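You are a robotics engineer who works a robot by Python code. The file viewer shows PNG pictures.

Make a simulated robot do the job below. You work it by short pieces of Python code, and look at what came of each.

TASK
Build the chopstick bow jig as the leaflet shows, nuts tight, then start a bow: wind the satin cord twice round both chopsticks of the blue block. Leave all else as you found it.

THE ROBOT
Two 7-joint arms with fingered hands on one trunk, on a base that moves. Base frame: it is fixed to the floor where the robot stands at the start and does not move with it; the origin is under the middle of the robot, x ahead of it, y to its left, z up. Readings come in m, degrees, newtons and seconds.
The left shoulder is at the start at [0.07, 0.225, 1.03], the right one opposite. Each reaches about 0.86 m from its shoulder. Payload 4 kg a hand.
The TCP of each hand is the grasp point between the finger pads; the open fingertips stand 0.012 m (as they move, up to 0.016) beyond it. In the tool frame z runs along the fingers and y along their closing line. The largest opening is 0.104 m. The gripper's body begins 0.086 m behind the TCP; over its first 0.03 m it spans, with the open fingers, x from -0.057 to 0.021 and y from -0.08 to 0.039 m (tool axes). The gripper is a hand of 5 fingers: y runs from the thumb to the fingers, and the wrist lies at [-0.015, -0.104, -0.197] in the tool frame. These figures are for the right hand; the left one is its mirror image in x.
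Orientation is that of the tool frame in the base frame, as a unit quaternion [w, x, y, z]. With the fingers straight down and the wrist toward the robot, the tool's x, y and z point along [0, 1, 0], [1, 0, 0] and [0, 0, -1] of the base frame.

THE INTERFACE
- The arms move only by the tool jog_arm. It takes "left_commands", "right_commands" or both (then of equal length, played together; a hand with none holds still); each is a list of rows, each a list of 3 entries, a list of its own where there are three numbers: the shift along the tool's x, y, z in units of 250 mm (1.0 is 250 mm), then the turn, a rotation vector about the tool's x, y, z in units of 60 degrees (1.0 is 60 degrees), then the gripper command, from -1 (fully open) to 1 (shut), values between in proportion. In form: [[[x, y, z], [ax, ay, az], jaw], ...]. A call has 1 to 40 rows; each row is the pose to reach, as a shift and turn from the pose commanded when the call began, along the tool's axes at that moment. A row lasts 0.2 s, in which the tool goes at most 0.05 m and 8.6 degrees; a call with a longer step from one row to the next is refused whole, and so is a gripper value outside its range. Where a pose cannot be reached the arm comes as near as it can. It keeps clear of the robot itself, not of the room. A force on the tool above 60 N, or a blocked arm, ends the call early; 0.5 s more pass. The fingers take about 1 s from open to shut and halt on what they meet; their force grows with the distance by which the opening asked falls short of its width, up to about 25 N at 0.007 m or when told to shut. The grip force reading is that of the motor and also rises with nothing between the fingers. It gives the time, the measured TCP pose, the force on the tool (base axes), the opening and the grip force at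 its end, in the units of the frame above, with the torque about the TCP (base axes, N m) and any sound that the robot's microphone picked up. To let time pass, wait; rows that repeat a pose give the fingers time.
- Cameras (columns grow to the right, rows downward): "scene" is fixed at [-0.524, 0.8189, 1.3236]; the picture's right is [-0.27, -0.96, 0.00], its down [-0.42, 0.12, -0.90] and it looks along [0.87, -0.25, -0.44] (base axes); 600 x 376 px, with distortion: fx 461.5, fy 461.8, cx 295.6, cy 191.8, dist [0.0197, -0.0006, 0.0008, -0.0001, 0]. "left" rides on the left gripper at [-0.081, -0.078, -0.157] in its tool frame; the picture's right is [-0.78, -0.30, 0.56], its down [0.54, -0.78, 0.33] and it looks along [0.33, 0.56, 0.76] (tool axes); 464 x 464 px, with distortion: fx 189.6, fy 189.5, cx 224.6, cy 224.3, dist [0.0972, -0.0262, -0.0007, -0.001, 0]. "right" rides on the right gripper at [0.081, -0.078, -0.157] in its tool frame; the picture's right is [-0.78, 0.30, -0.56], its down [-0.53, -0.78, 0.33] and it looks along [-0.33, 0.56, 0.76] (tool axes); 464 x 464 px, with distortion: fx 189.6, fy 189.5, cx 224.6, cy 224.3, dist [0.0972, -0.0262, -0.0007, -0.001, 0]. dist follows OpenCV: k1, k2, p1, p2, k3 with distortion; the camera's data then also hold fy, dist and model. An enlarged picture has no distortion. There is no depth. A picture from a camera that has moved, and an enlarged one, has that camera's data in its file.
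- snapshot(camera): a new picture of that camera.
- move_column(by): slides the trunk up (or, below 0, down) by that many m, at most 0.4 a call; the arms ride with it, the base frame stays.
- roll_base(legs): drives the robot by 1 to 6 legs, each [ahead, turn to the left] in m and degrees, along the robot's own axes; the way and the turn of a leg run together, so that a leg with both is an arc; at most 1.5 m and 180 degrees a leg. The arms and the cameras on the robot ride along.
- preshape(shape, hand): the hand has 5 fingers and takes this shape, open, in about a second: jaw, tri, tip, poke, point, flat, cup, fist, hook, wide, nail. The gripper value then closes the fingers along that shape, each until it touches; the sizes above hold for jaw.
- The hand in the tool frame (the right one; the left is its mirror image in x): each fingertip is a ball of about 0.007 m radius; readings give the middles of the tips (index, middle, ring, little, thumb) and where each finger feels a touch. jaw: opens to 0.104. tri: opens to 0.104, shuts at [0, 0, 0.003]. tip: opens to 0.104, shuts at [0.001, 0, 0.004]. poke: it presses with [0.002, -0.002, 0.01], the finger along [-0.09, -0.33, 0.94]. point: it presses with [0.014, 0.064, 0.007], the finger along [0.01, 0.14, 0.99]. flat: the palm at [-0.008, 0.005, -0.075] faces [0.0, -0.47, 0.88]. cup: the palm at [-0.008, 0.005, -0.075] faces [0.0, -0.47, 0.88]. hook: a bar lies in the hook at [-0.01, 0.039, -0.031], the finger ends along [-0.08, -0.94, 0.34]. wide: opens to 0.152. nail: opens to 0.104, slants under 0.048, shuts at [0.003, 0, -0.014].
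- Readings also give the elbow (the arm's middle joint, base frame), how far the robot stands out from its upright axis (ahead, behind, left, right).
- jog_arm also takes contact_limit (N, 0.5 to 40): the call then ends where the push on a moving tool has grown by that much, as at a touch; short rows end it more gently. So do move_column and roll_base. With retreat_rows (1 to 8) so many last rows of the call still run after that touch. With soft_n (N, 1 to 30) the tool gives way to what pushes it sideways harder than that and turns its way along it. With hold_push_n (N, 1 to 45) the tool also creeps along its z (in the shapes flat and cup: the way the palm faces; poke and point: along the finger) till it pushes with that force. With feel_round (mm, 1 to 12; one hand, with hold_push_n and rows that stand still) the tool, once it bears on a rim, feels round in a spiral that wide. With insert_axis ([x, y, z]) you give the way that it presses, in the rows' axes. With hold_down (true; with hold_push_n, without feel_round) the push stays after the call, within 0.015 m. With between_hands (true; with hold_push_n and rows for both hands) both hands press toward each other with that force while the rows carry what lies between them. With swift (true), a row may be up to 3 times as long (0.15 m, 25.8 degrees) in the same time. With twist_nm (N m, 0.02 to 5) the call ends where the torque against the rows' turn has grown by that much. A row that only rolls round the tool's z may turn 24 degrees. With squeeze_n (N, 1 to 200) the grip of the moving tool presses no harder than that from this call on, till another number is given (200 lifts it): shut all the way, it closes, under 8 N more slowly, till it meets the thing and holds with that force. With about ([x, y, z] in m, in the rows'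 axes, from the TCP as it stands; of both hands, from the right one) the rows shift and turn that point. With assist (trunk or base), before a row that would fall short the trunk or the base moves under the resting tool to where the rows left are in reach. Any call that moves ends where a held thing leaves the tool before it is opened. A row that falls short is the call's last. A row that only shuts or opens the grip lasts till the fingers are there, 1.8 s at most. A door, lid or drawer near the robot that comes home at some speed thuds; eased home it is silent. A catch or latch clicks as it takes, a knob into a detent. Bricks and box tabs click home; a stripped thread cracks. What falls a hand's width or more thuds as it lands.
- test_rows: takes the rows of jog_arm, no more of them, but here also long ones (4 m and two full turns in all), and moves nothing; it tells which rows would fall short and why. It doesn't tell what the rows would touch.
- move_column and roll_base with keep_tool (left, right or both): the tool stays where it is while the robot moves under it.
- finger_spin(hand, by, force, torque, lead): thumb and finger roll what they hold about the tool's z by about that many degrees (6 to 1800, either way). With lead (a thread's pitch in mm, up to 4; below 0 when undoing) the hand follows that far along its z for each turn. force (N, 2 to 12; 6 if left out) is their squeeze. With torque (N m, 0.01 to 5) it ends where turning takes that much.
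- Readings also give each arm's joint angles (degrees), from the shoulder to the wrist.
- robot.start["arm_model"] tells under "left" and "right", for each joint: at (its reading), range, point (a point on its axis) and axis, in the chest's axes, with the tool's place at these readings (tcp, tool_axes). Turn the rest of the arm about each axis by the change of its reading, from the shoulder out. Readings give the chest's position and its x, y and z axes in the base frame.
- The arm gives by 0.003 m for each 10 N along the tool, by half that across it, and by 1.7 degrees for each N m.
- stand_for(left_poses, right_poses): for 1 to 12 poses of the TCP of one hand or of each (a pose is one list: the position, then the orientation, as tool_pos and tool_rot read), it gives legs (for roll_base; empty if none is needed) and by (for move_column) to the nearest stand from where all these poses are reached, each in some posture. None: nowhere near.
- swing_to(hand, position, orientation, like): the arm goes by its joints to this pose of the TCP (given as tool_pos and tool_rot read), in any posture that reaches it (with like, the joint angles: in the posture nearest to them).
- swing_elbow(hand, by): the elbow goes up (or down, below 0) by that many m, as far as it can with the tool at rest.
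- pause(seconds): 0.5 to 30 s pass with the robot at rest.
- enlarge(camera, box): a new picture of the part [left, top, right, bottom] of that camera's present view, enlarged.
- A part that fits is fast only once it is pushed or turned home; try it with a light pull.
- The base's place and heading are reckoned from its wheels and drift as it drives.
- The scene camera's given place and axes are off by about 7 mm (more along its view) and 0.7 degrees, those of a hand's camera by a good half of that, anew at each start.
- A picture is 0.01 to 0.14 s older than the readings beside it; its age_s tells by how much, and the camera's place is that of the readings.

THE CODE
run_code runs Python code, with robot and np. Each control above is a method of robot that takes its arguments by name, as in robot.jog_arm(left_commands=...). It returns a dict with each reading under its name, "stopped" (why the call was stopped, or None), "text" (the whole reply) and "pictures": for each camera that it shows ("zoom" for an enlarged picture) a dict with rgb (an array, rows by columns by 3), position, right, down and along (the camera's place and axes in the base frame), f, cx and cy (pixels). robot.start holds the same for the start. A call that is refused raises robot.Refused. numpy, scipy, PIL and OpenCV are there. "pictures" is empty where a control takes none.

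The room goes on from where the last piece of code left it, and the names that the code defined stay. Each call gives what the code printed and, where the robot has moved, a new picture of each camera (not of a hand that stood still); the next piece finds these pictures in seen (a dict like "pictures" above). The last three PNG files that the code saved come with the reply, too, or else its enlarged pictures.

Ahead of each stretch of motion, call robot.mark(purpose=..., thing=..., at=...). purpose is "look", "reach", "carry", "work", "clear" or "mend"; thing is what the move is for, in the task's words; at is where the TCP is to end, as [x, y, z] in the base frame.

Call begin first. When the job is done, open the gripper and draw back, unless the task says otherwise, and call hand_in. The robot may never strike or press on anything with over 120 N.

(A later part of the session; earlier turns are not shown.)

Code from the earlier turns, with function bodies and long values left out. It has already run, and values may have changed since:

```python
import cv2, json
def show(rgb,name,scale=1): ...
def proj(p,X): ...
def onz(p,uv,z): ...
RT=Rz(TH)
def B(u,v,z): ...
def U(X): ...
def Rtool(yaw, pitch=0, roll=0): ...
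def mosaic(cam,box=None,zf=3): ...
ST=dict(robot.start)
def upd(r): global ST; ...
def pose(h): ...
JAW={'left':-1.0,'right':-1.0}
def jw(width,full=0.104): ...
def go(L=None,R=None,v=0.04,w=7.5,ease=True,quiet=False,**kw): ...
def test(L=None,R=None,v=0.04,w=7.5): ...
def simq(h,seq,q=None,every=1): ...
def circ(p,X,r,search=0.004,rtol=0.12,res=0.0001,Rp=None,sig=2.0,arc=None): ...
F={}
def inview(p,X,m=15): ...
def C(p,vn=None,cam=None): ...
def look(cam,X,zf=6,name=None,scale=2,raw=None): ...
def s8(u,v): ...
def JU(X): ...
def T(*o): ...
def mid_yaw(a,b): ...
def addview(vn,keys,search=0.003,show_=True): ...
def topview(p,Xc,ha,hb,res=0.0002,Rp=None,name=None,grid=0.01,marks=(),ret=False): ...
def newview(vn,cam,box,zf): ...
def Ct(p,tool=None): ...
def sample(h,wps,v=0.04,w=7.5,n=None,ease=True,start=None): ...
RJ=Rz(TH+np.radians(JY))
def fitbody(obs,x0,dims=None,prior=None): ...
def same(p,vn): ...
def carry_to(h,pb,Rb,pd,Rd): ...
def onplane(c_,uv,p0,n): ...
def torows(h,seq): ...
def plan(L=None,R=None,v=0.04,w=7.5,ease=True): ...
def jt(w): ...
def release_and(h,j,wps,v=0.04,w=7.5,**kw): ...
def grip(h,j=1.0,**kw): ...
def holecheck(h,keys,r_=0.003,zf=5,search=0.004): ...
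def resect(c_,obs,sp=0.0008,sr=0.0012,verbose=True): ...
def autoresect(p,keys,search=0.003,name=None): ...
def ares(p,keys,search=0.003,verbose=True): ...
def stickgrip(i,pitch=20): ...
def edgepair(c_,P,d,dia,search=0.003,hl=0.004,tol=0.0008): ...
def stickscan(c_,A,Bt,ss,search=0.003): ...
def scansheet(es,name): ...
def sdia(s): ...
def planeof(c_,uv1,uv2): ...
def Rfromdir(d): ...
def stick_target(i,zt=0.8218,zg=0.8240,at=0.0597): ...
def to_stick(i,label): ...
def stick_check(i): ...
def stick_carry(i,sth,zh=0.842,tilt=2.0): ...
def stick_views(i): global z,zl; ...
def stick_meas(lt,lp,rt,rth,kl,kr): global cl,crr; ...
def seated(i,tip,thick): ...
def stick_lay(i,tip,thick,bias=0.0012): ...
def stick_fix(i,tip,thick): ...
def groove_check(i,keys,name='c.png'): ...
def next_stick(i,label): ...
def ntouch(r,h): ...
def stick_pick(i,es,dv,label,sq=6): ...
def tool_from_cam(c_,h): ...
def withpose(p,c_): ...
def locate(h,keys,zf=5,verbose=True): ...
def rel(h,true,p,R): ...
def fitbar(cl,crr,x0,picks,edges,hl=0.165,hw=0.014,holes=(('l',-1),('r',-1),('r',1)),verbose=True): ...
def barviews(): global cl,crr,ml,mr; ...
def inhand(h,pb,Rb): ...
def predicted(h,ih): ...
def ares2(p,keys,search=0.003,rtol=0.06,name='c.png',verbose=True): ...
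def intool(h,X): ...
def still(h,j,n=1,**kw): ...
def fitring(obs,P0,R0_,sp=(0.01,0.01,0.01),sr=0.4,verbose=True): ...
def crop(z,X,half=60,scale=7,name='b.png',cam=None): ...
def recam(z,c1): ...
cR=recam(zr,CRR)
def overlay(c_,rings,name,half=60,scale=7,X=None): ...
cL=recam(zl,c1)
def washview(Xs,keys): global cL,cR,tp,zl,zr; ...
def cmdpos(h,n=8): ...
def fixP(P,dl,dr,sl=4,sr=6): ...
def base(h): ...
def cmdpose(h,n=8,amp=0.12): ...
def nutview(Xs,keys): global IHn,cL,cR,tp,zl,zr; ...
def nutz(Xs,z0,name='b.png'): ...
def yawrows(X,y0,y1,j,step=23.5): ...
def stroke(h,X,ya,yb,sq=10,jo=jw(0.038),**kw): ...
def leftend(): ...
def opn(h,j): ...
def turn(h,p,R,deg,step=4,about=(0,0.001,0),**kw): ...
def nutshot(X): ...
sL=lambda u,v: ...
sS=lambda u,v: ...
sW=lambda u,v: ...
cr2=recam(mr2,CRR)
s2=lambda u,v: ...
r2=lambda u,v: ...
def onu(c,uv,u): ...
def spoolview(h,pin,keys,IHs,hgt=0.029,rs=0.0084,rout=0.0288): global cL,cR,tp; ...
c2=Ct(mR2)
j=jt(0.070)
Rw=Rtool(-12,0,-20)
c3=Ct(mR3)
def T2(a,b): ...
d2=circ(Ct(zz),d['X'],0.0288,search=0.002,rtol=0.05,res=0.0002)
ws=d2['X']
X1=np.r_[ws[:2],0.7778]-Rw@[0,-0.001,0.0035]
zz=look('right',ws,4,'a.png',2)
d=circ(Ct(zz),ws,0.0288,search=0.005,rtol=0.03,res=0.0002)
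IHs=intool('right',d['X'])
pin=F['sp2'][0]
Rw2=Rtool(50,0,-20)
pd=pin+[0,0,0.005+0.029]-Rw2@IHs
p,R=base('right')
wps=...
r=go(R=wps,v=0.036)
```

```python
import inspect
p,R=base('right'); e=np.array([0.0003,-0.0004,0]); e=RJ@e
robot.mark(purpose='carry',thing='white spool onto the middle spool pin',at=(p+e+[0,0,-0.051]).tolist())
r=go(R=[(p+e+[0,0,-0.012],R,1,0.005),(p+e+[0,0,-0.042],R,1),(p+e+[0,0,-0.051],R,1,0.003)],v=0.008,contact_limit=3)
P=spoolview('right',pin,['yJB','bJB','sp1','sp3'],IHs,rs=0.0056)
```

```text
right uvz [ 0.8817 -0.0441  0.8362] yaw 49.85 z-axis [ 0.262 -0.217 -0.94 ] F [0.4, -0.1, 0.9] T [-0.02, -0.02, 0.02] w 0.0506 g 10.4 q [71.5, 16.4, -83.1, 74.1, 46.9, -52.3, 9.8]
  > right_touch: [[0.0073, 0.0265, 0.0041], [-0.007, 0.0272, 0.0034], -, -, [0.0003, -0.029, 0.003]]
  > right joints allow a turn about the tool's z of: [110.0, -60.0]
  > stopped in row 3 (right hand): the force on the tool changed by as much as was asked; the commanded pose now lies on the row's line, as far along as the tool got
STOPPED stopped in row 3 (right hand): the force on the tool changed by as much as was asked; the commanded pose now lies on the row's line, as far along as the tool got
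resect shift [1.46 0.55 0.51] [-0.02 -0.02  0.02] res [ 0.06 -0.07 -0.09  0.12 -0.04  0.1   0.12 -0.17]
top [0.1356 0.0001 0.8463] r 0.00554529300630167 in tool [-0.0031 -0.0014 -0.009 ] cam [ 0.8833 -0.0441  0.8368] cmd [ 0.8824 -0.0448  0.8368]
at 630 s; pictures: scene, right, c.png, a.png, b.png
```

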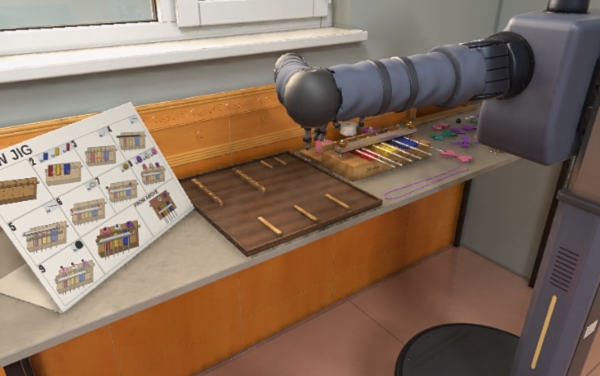

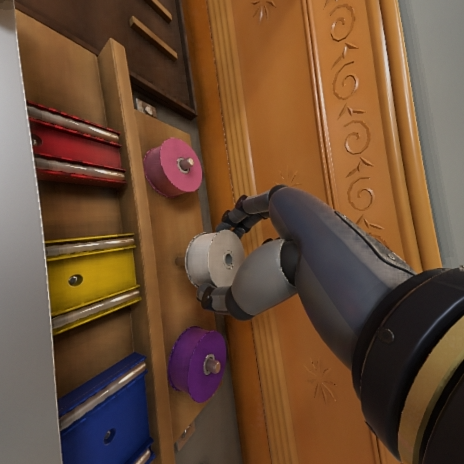

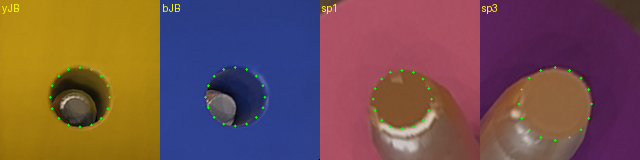

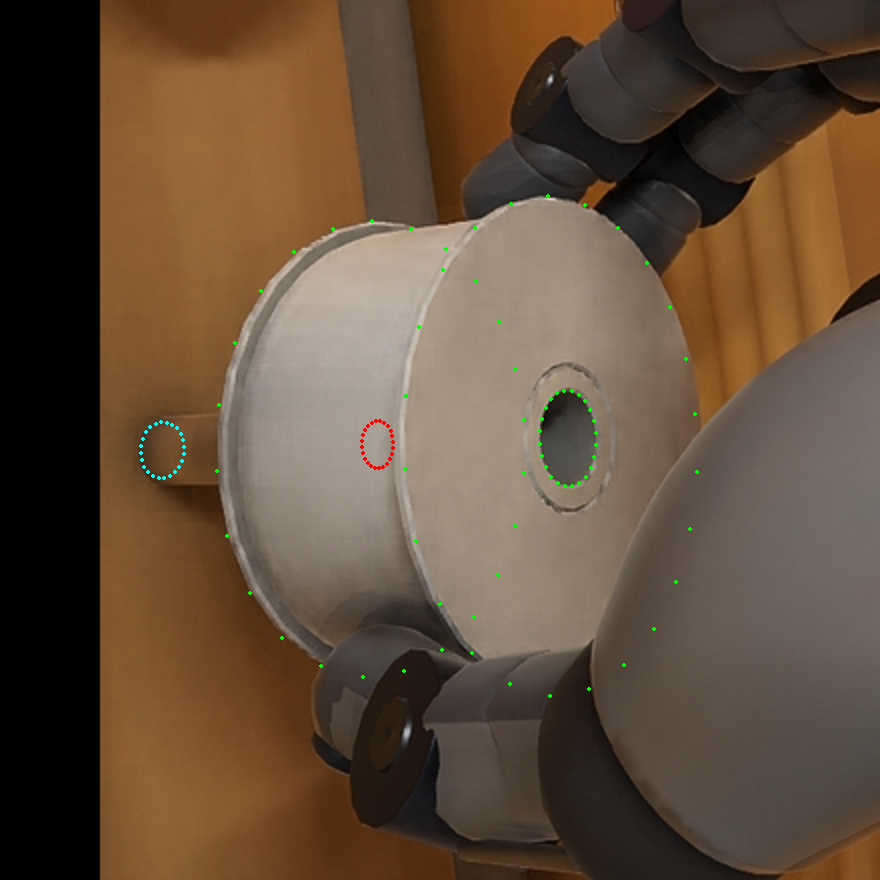

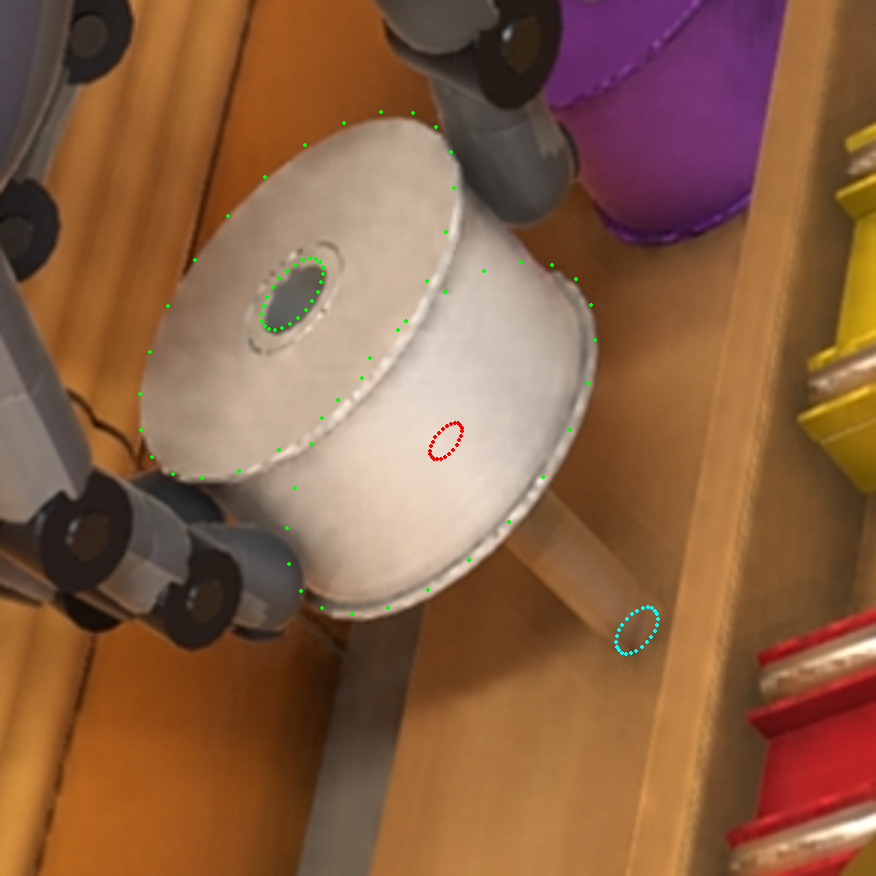

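```python
print(F['sp1'],F['sp2'],F['sp3'])
def upright(c,X,half=0.04,px=0.0001,name='a.png',zlo=-0.05,zhi=0.04):
    """picture resampled on the vertical plane through X, square to the line of sight"""
    d=X-np.array(c['position']); d[2]=0; d/=np.linalg.norm(d); s=np.array([d[1],-d[0],0])
    xs=np.arange(-half,half,px); zs=np.arange(zhi,zlo,-px)
    G_=X[None,None]+xs[None,:,None]*s+zs[:,None,None]*np.array([0,0,1.])
    uv=proj(c,G_.reshape(-1,3)).reshape(len(zs),len(xs),2).astype(np.float32)
    im=cv2.remap(c['rgb'],uv[...,0],uv[...,1],cv2.INTER_CUBIC)
    return im,s,d,xs,zs
ims=[]
for c in (cL,cR):
    im,s,d,xs,zs=upright(c,pin); print('s',RJ.T@s,'d',RJ.T@d, JU(np.array(c['position'])))
    im=im.copy(); 
    for x in (-0.005,0,0.005): im[::6,int((x+0.04)/0.0001)]=(0,255,0)
    ims.append(im)
show(np.hstack(ims),'a.png')
```

```text
[array([0.8124, 0.3429, 0.8159]), 0.003] (array([0.8483, 0.2443, 0.816 ]), 0.003) (array([0.8845, 0.1458, 0.816 ]), 0.003)
s [-0.1857 -0.9826  0.    ] d [ 0.9826 -0.1857  0.    ] [-0.0104  0.0275  0.9554]
s [-0.7392 -0.6735  0.    ] d [ 0.6735 -0.7392  0.    ] [-0.1862  0.3526  1.0804]
at 630 s; pictures: a.png
```

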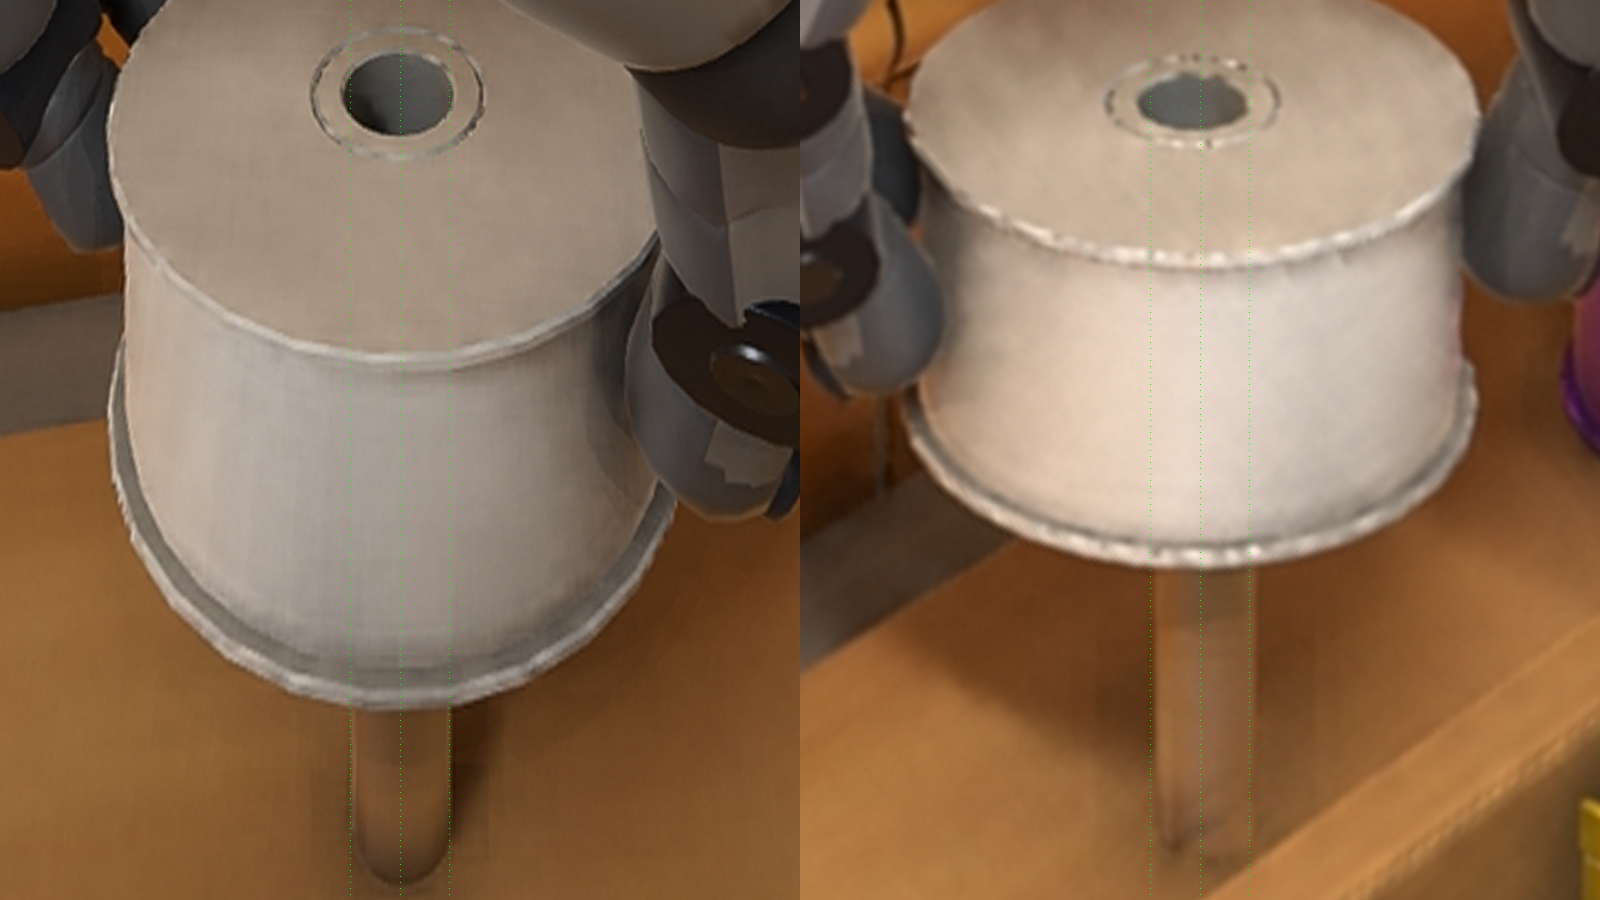

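```python
p,R=base('right'); e=RJ@np.array([-0.0020,-0.0001,0])
robot.mark(purpose='carry',thing='white spool onto the middle spool pin',at=(p+e+[0,0,-0.046]).tolist())
r=go(R=[(p+e*0.5+[0,0,0.0012],R,1,0.002),(p+e+[0,0,0.001],R,1,0.002),(p+e+[0,0,-0.007],R,1,0.003),(p+e+[0,0,-0.038],R,1),(p+e+[0,0,-0.047],R,1,0.003)],v=0.008,contact_limit=3)
P=spoolview('right',pin,['yJB','bJB','sp1','sp3'],IHs,rs=0.0056)
```

```text
right uvz [ 0.8789 -0.0439  0.795 ] yaw 49.91 z-axis [ 0.259 -0.222 -0.94 ] F [-0.7, 0.8, 1.2] T [-0.01, 0.04, 0.03] w 0.0507 g 9.9 q [67.7, 15.2, -84.0, 71.0, 43.6, -48.9, 10.2]
  > right_touch: [[0.0067, 0.0273, 0.0035], [-0.0083, 0.0282, 0.0036], -, -, [-0.0011, -0.0293, 0.0029]]
  > right joints allow a turn about the tool's z of: [100.0, -60.0]
  > stopped in row 13 (right hand): the force on the tool changed by as much as was asked; the commanded pose now lies on the row's line, as far along as the tool got
STOPPED stopped in row 13 (right hand): the force on the tool changed by as much as was asked; the commanded pose now lies on the row's line, as far along as the tool got
resect shift [ 1.36  0.32 -0.52] [-0.04 -0.01  0.01] res [ 0.03 -0.06 -0.1   0.07  0.09 -0.01]
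top [ 0.1348 -0.0004  0.804 ] r 0.0059114681737961645 in tool [-0.0049 -0.0004 -0.0083] cam [ 0.8803 -0.0441  0.7945] cmd [ 0.8806 -0.0448  0.794 ]
at 633 s; pictures: scene, right, c.png, a.png, b.png
```

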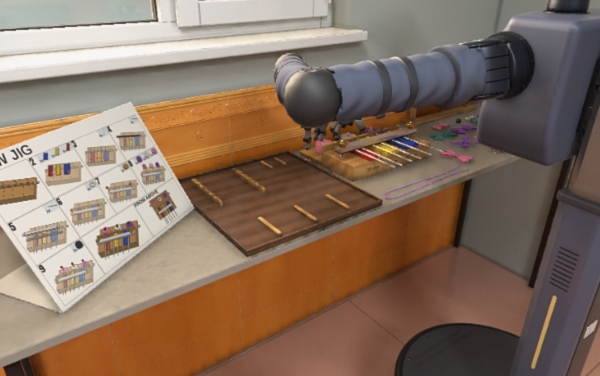

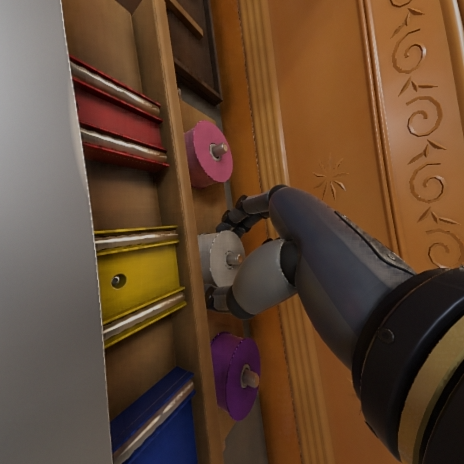

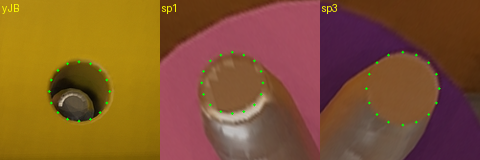

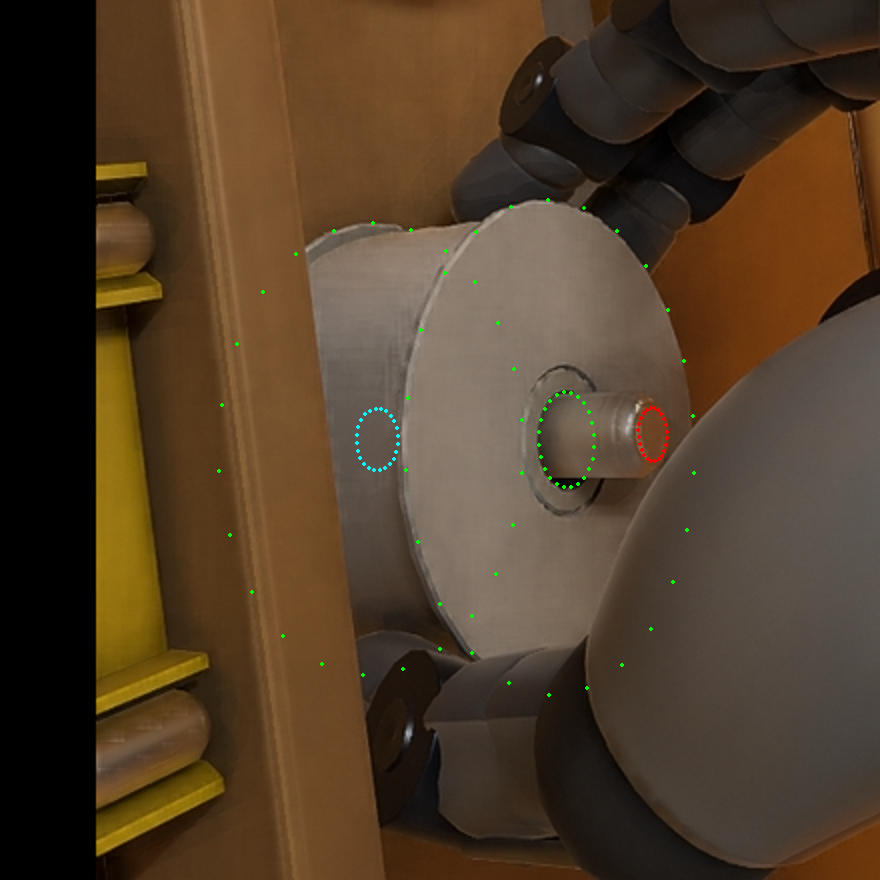

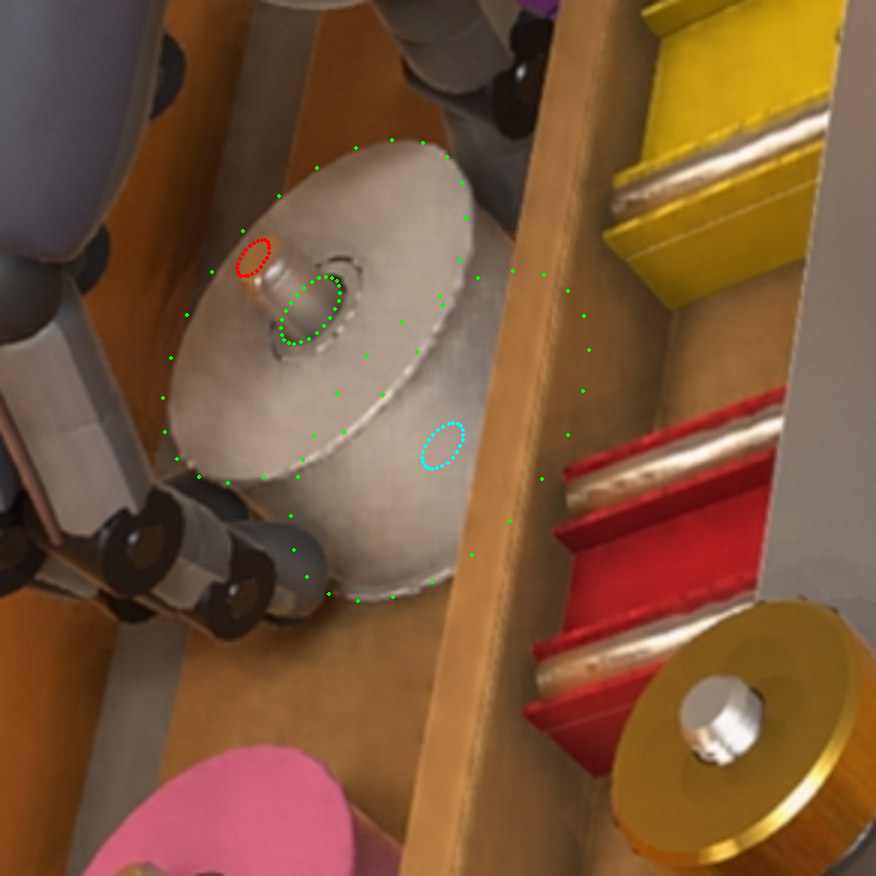

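```python
p,R=base('right')
robot.mark(purpose='clear',thing='white spool',at=(p+[0,0,0.07]).tolist())
opn('right',jt(0.068))
r=go(R=[(p+[0,0,0.07],R,JAW['right'])],v=0.03)
m=mosaic('scene',[400,95,520,175],zf=6); show(m['rgb'],'a.png',1)
print({k:U(F[k][0]) for k in F})
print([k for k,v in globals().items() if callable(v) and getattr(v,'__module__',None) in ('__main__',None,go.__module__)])
```

```text
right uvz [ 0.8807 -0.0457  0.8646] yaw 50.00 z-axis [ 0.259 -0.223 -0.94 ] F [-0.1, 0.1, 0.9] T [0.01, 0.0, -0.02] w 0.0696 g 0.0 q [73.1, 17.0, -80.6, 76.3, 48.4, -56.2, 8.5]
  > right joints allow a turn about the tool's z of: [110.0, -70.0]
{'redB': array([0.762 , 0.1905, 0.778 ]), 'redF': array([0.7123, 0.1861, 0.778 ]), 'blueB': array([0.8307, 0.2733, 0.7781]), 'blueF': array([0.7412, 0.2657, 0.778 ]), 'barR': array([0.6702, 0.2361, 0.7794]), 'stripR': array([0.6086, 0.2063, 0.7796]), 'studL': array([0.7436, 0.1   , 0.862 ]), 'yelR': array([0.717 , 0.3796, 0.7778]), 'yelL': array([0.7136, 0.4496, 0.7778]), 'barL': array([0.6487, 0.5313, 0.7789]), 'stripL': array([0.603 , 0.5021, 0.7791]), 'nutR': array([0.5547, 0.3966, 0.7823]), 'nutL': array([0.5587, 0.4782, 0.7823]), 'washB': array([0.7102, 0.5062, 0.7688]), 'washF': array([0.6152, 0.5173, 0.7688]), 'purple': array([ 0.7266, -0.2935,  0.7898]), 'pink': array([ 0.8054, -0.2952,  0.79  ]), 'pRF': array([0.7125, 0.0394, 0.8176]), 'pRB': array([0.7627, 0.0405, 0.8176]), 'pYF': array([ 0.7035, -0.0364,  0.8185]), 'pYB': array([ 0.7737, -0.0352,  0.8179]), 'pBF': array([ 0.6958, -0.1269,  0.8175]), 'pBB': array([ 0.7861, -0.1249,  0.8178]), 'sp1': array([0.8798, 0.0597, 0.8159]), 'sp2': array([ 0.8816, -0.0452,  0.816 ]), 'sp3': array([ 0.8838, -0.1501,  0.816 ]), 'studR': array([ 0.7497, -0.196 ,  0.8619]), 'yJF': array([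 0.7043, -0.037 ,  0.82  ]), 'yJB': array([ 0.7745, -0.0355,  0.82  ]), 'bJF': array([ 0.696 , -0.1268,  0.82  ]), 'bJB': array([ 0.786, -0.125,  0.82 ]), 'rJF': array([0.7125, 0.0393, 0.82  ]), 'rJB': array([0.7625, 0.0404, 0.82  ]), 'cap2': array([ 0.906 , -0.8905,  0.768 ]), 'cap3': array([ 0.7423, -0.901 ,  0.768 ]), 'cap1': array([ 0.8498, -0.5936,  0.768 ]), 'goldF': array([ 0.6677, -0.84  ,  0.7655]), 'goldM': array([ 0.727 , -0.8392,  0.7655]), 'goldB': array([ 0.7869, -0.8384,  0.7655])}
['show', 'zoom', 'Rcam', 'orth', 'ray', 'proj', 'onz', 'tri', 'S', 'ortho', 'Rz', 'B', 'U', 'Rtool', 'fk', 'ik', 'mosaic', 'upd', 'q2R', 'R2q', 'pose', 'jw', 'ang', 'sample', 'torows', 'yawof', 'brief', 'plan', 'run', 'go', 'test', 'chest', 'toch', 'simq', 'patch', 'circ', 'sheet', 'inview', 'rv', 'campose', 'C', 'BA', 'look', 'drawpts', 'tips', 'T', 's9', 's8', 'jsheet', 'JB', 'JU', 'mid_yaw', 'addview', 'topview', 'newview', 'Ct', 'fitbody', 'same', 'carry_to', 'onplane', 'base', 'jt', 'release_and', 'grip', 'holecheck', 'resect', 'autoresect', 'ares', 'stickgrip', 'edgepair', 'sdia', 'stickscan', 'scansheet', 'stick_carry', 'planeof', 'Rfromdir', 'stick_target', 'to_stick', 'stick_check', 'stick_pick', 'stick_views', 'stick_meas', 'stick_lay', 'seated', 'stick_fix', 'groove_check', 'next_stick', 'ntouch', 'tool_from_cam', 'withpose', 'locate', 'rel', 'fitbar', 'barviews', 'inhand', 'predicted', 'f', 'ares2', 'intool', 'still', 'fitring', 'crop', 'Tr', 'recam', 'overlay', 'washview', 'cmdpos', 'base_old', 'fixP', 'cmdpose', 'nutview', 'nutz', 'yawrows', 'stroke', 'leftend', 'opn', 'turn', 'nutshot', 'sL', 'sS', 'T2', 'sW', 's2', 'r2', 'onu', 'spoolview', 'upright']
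at 636 s; pictures: scene, right, a.png
```

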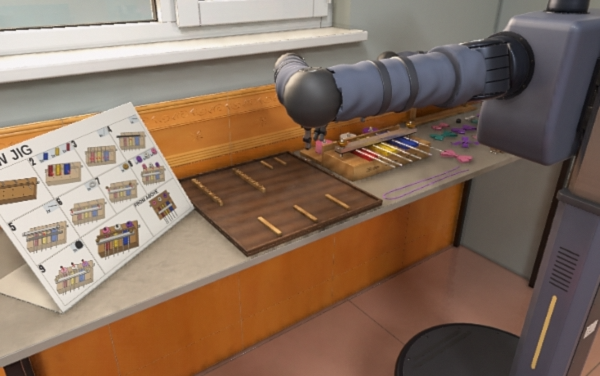

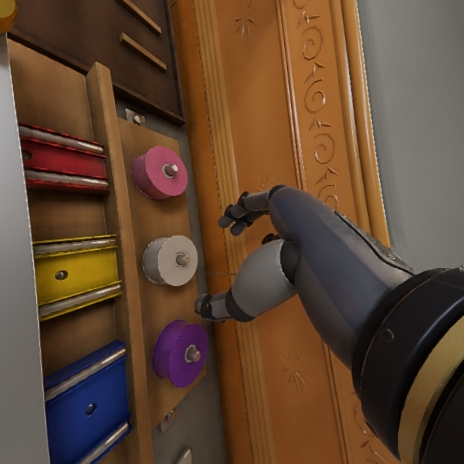

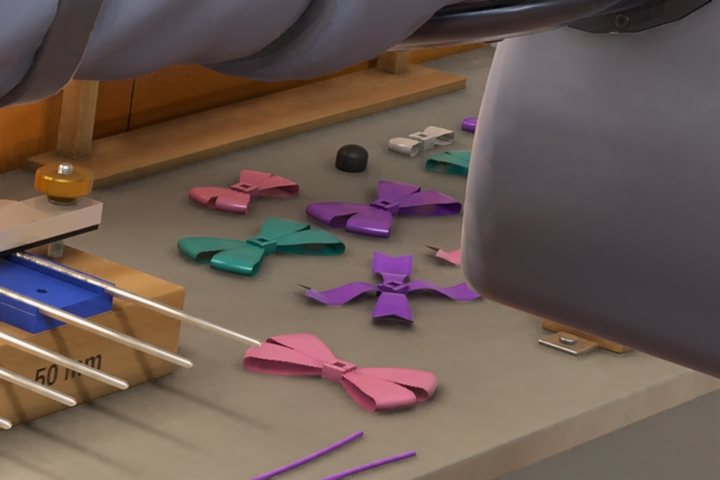

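```python
m=mosaic('scene',[40,180,200,300],zf=6); show(m['rgb'],'a.png',1.5)
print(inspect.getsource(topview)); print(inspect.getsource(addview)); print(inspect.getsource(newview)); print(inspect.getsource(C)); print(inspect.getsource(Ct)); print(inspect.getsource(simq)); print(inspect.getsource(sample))
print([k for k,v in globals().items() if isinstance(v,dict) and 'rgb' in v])
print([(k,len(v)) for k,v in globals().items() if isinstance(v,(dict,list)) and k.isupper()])
```

```text
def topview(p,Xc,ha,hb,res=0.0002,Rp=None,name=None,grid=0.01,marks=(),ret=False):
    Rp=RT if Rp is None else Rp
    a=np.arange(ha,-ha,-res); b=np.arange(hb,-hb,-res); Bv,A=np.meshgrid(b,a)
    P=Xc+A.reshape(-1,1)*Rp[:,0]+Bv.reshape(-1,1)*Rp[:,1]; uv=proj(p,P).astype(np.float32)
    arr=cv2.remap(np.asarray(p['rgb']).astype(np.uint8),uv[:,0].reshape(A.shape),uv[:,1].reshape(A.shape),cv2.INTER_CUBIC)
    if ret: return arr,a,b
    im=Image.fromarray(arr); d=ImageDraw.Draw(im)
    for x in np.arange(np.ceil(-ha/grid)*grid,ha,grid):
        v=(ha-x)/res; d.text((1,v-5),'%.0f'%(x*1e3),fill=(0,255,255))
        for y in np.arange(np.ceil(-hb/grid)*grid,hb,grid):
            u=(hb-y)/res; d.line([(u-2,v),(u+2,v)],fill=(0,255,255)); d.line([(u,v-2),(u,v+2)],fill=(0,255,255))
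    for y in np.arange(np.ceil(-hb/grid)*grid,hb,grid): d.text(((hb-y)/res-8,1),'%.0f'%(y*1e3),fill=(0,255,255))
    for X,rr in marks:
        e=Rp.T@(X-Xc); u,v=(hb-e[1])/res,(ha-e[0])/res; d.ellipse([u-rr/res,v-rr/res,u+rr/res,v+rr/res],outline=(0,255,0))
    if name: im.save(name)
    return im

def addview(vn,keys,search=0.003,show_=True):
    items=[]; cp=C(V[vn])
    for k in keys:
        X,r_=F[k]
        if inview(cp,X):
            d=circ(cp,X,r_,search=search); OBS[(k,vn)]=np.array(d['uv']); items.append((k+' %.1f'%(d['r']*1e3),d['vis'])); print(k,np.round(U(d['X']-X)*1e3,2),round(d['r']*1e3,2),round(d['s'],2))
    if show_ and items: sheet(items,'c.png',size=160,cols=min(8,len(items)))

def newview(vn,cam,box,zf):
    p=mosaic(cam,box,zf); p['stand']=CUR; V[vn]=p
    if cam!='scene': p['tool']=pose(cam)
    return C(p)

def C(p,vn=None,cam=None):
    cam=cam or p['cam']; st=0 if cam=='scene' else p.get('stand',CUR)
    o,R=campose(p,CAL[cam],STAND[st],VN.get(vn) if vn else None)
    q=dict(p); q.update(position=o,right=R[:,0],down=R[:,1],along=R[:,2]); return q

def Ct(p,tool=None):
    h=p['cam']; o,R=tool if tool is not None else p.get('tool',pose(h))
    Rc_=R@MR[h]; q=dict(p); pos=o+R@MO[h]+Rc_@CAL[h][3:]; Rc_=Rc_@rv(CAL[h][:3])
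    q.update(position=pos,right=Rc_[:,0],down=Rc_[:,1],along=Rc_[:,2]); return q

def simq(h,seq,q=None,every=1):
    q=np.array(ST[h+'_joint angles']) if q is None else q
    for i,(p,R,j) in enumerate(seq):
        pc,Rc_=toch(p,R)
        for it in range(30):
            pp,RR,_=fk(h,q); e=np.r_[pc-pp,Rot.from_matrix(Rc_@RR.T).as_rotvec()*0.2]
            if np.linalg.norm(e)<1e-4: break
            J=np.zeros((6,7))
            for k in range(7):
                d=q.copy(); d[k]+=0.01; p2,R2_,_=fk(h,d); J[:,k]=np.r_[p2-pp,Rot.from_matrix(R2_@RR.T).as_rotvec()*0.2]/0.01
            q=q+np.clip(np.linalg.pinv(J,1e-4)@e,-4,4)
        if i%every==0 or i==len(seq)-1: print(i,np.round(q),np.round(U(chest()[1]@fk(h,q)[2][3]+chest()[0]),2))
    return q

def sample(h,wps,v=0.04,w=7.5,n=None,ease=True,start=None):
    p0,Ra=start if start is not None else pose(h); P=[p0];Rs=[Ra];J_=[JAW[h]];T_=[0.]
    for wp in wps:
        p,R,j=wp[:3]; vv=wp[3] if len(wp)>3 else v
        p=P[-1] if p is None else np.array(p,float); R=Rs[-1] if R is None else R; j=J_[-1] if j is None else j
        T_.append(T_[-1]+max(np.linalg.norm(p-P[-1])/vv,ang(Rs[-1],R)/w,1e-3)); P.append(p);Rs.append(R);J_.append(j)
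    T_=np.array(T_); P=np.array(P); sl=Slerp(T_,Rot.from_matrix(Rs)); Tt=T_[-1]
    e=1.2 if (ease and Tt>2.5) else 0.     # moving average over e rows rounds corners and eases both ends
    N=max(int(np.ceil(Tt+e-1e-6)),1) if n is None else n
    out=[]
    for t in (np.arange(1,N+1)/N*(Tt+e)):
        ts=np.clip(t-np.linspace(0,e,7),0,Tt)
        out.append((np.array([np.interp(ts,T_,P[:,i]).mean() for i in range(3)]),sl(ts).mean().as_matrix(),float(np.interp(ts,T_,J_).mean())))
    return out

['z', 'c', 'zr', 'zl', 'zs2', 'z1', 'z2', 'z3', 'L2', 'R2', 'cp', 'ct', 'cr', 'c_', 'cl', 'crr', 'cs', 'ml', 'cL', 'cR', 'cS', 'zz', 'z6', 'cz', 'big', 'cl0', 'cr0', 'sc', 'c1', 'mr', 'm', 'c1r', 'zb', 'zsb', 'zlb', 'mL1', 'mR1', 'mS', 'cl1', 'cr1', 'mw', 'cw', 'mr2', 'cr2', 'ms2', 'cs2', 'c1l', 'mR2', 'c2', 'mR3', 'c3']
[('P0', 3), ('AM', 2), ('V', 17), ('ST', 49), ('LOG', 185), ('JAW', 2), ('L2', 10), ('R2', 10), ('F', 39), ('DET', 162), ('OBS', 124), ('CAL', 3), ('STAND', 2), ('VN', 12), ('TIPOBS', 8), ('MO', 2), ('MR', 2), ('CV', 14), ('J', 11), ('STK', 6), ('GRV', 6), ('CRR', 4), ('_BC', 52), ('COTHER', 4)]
at 636 s; pictures: a.png
```

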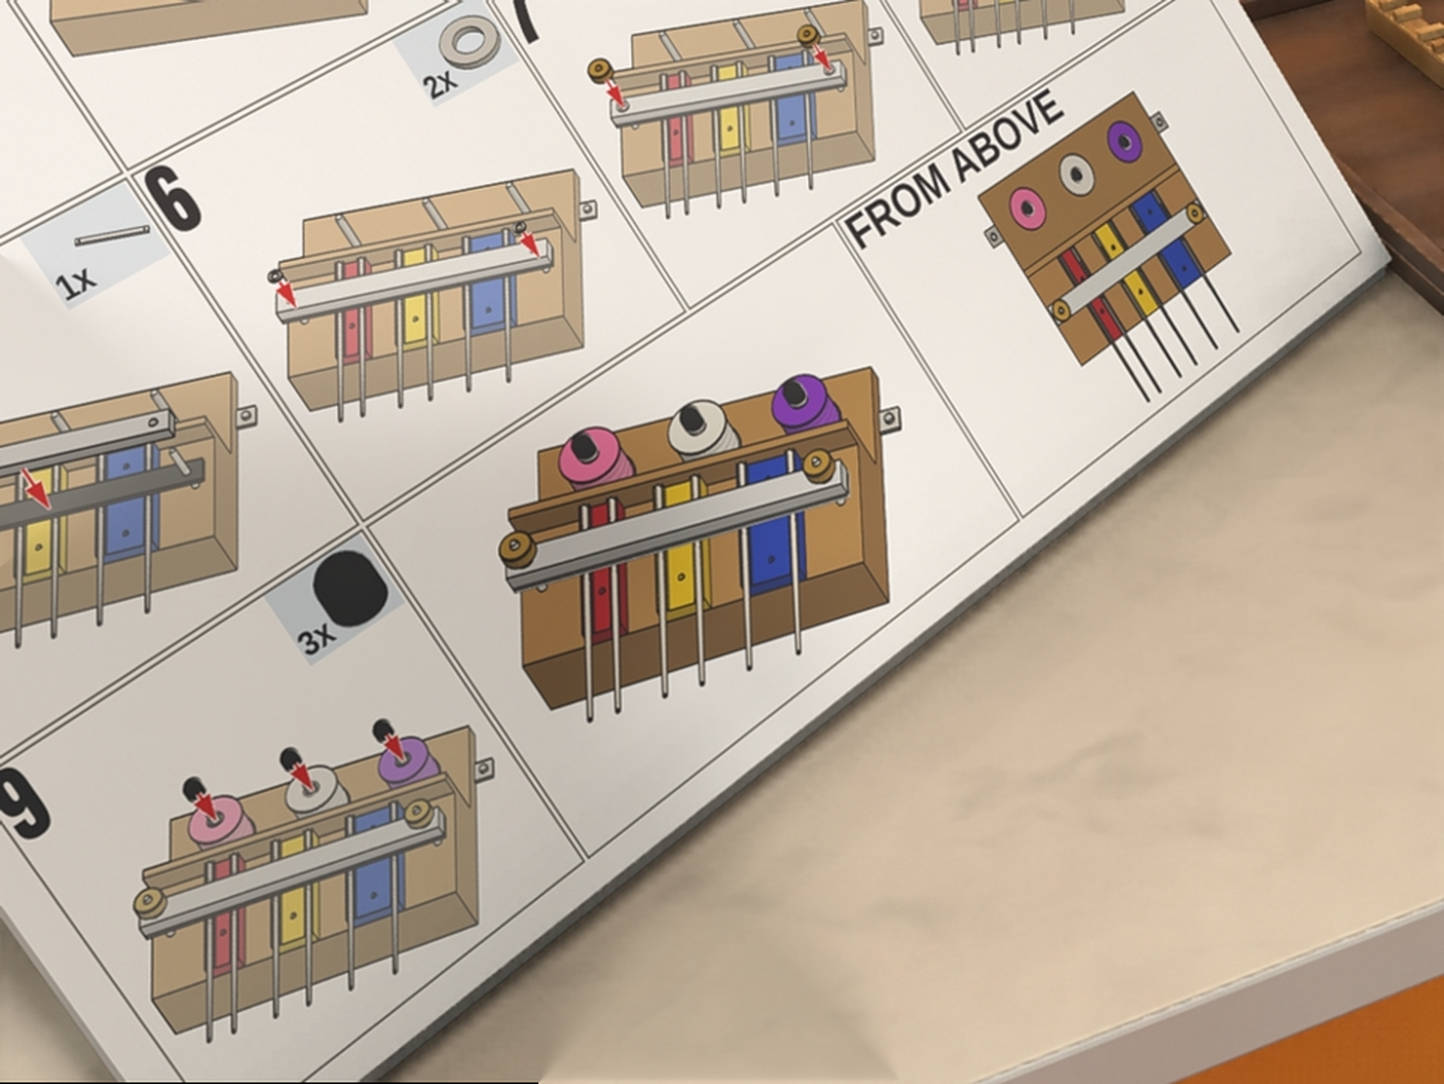

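```python
for k in ['c2','c3','cw','cr2','cs2']:
    c_=globals()[k]; print(k,c_['rgb'].shape,U(np.array(c_['position'])),c_['f'],inview(c_,F['cap1'][0]),inview(c_,F['cap2'][0]))
topview(c3,B(0.76,-0.66,0.765),0.22,0.30,res=0.0004,name='a.png',grid=0.05)
topview(c2,B(0.76,-0.66,0.765),0.22,0.30,res=0.0004,name='b.png',grid=0.05)
```

```text
c2 (1177, 1020, 3) [ 0.6339 -0.5743  1.0748] 615.3 True True
c3 (1177, 1020, 3) [ 0.5342 -0.7338  0.9445] 615.3 False True
cw (608, 481, 3) [ 0.6455 -0.1717  1.0142] 408.8 False False
cr2 (935, 487, 3) [ 0.5584 -0.5155  1.0759] 407.6 True False
cs2 (521, 800, 3) [-0.2269  0.9471  1.3287] 1851.1 True False
at 636 s; pictures: a.png, b.png
```

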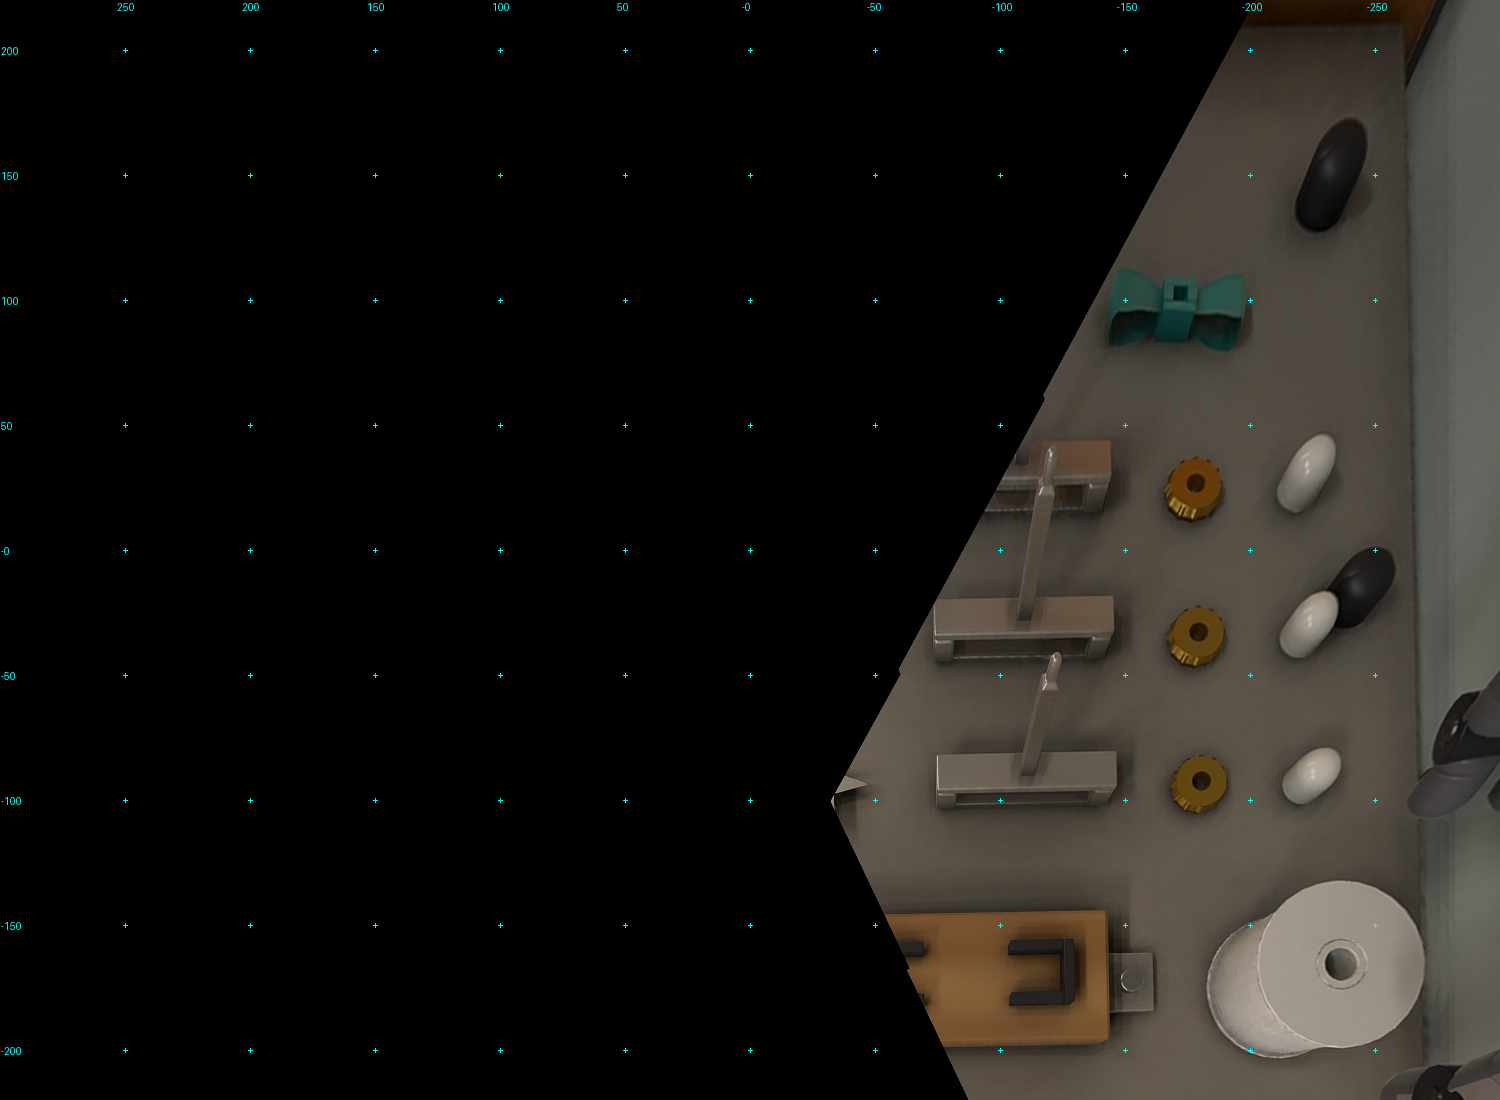

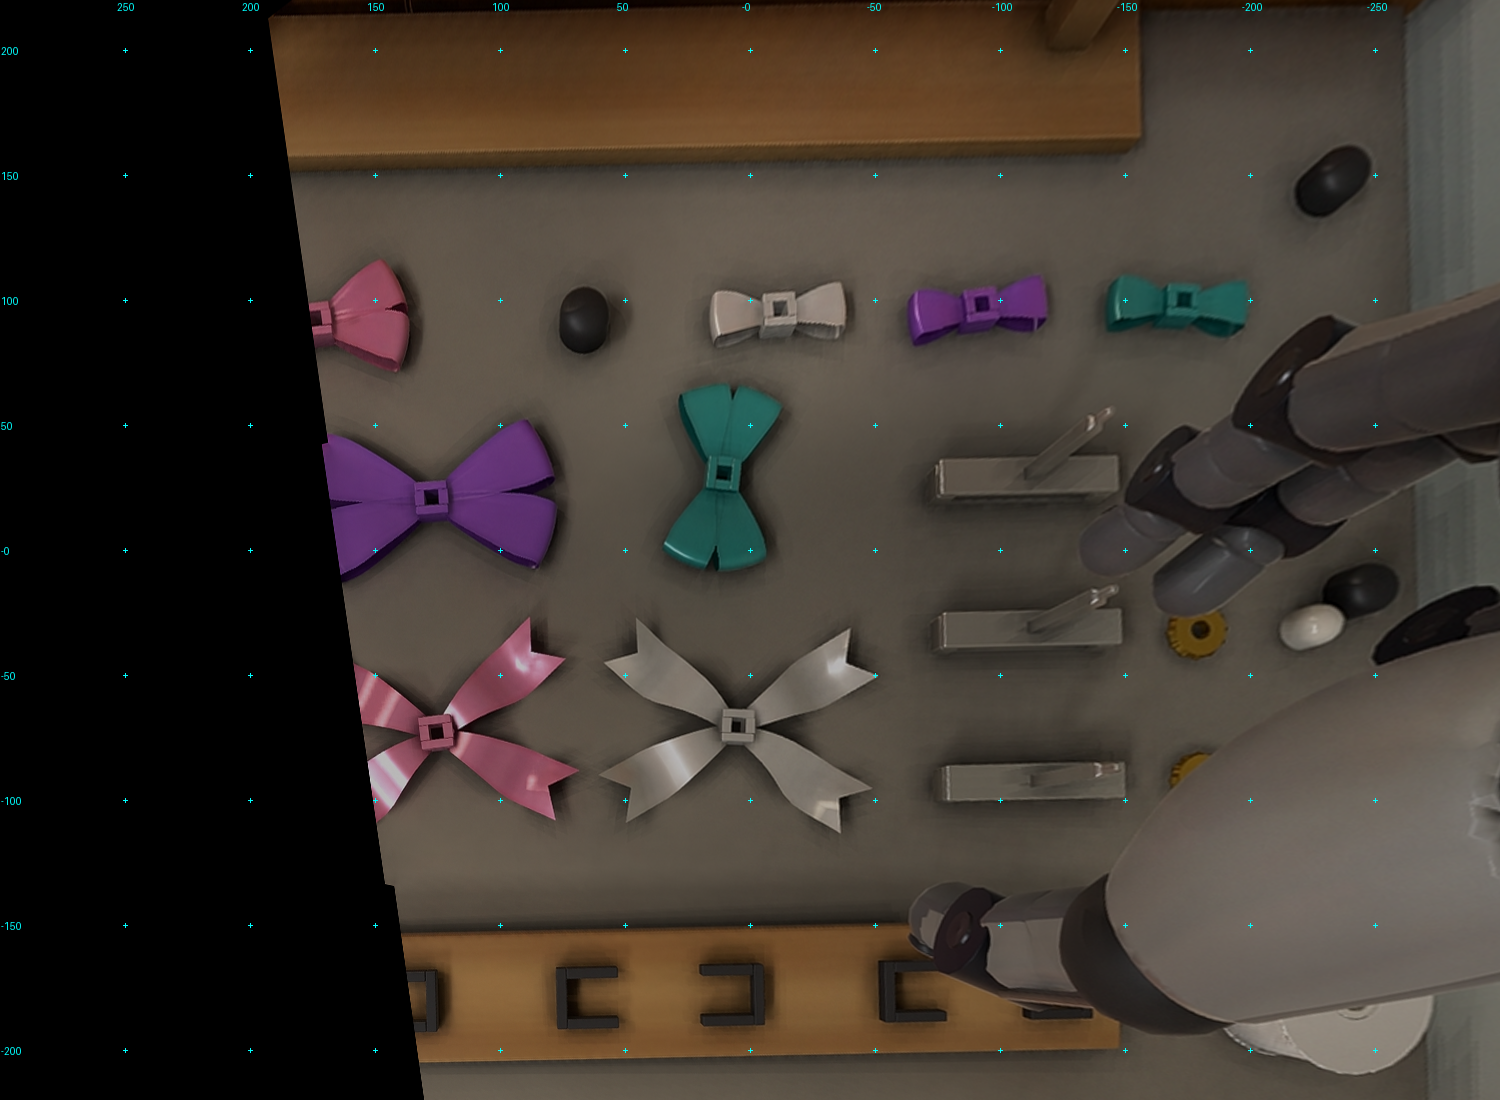

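```python
Rc1=Rtool(22,4,-22)
wp=[(B(0.82,-0.20,0.895),Rtool(40,2,-21),jw(0.06)),(B(0.795,-0.42,0.88),Rtool(30,3,-22),jw(0.045)),(B(0.815,-0.59,0.815),Rc1,jw(0.04))]
test(R=wp+[(B(0.85,-0.594,0.772),Rc1,jw(0.04))])
simq('right',plan(R=wp+[(B(0.85,-0.594,0.772),Rc1,jw(0.04))])['right'],every=4)
print(ST['right_fingertips'] if 'right_fingertips' in ST else [k for k in ST if 'right' in k])
show(cr2['rgb'],'a.png',1)
```

```text
17 rows: every row is in reach
right fingertips at the last pose, as now bent (base frame): [[1.025, -0.252, 0.768], [1.035, -0.264, 0.774], [0.991, -0.294, 0.832], [0.995, -0.301, 0.842], [0.966, -0.314, 0.766]]
0 [ 73.  20. -81.  80.  47. -57.  10.] [ 0.59 -0.36  1.06]
4 [ 70.  45. -77. 105.  44. -61.  19.] [ 0.52 -0.48  1.07]
8 [ 66.  66. -75. 106.  49. -50.  12.] [ 0.42 -0.56  1.09]
12 [ 62.  74. -77.  90.  62. -33.  -4.] [ 0.38 -0.58  1.1 ]
16 [ 59.  62. -79.  59.  87. -23. -33.] [ 0.43 -0.55  1.07]
[[0.0083, 0.042, 0.0039], [-0.0087, 0.0419, 0.0043], [-0.0254, -0.0072, -0.0556], [-0.0368, -0.008, -0.0617], [0.0002, -0.0431, 0.0031]]
at 636 s; pictures: scene, a.png
```

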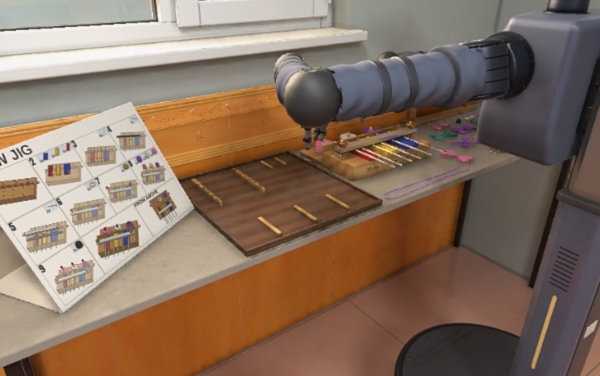

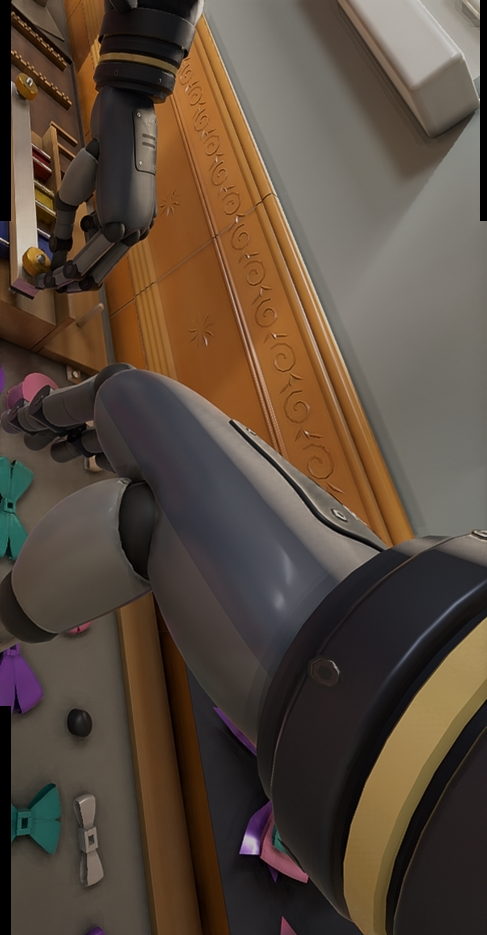

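```python
robot.mark(purpose='reach',thing='first black cap',at=B(0.85,-0.594,0.772).tolist())
upd(robot.preshape(shape='tip',hand='right')); JAW['right']=-1
r=go(R=wp)
print(ST['right_fingertips'])
mc=mosaic('right',None,2.5); cc=Ct(mc); show(mc['rgb'],'a.png',1)
z=look('right',F['cap1'][0],6); cz=Ct(z)
im,s,d,xs,zs=upright(cz,np.r_[F['cap1'][0][:2],0.761],half=0.03,px=0.0001,zlo=-0.02,zhi=0.04); show(im,'b.png'); print(RT.T@s,RT.T@d,U(np.array(cz['position'])))
```

```text
right uvz [ 0.8151 -0.5922  0.8154] yaw 21.95 z-axis [ 0.202 -0.328 -0.923] F [-0.1, 0.0, 0.1] T [-0.03, 0.01, 0.0] w 0.0412 g 0.0 q [60.4, 71.7, -78.5, 74.4, 77.3, -26.0, -20.6]
  > right joints allow a turn about the tool's z of: [0.0, 0.0]
[[0.0004, 0.0274, 0.0042], [-0.0091, -0.004, -0.0469], [-0.0244, -0.0068, -0.0548], [-0.0371, -0.008, -0.0621], [-0.0009, -0.0296, 0.0034]]
[-0.4955 -0.8686  0.    ] [ 0.8686 -0.4955  0.    ] [ 0.6871 -0.5008  0.9232]
at 642 s; pictures: scene, right, a.png, b.png
```

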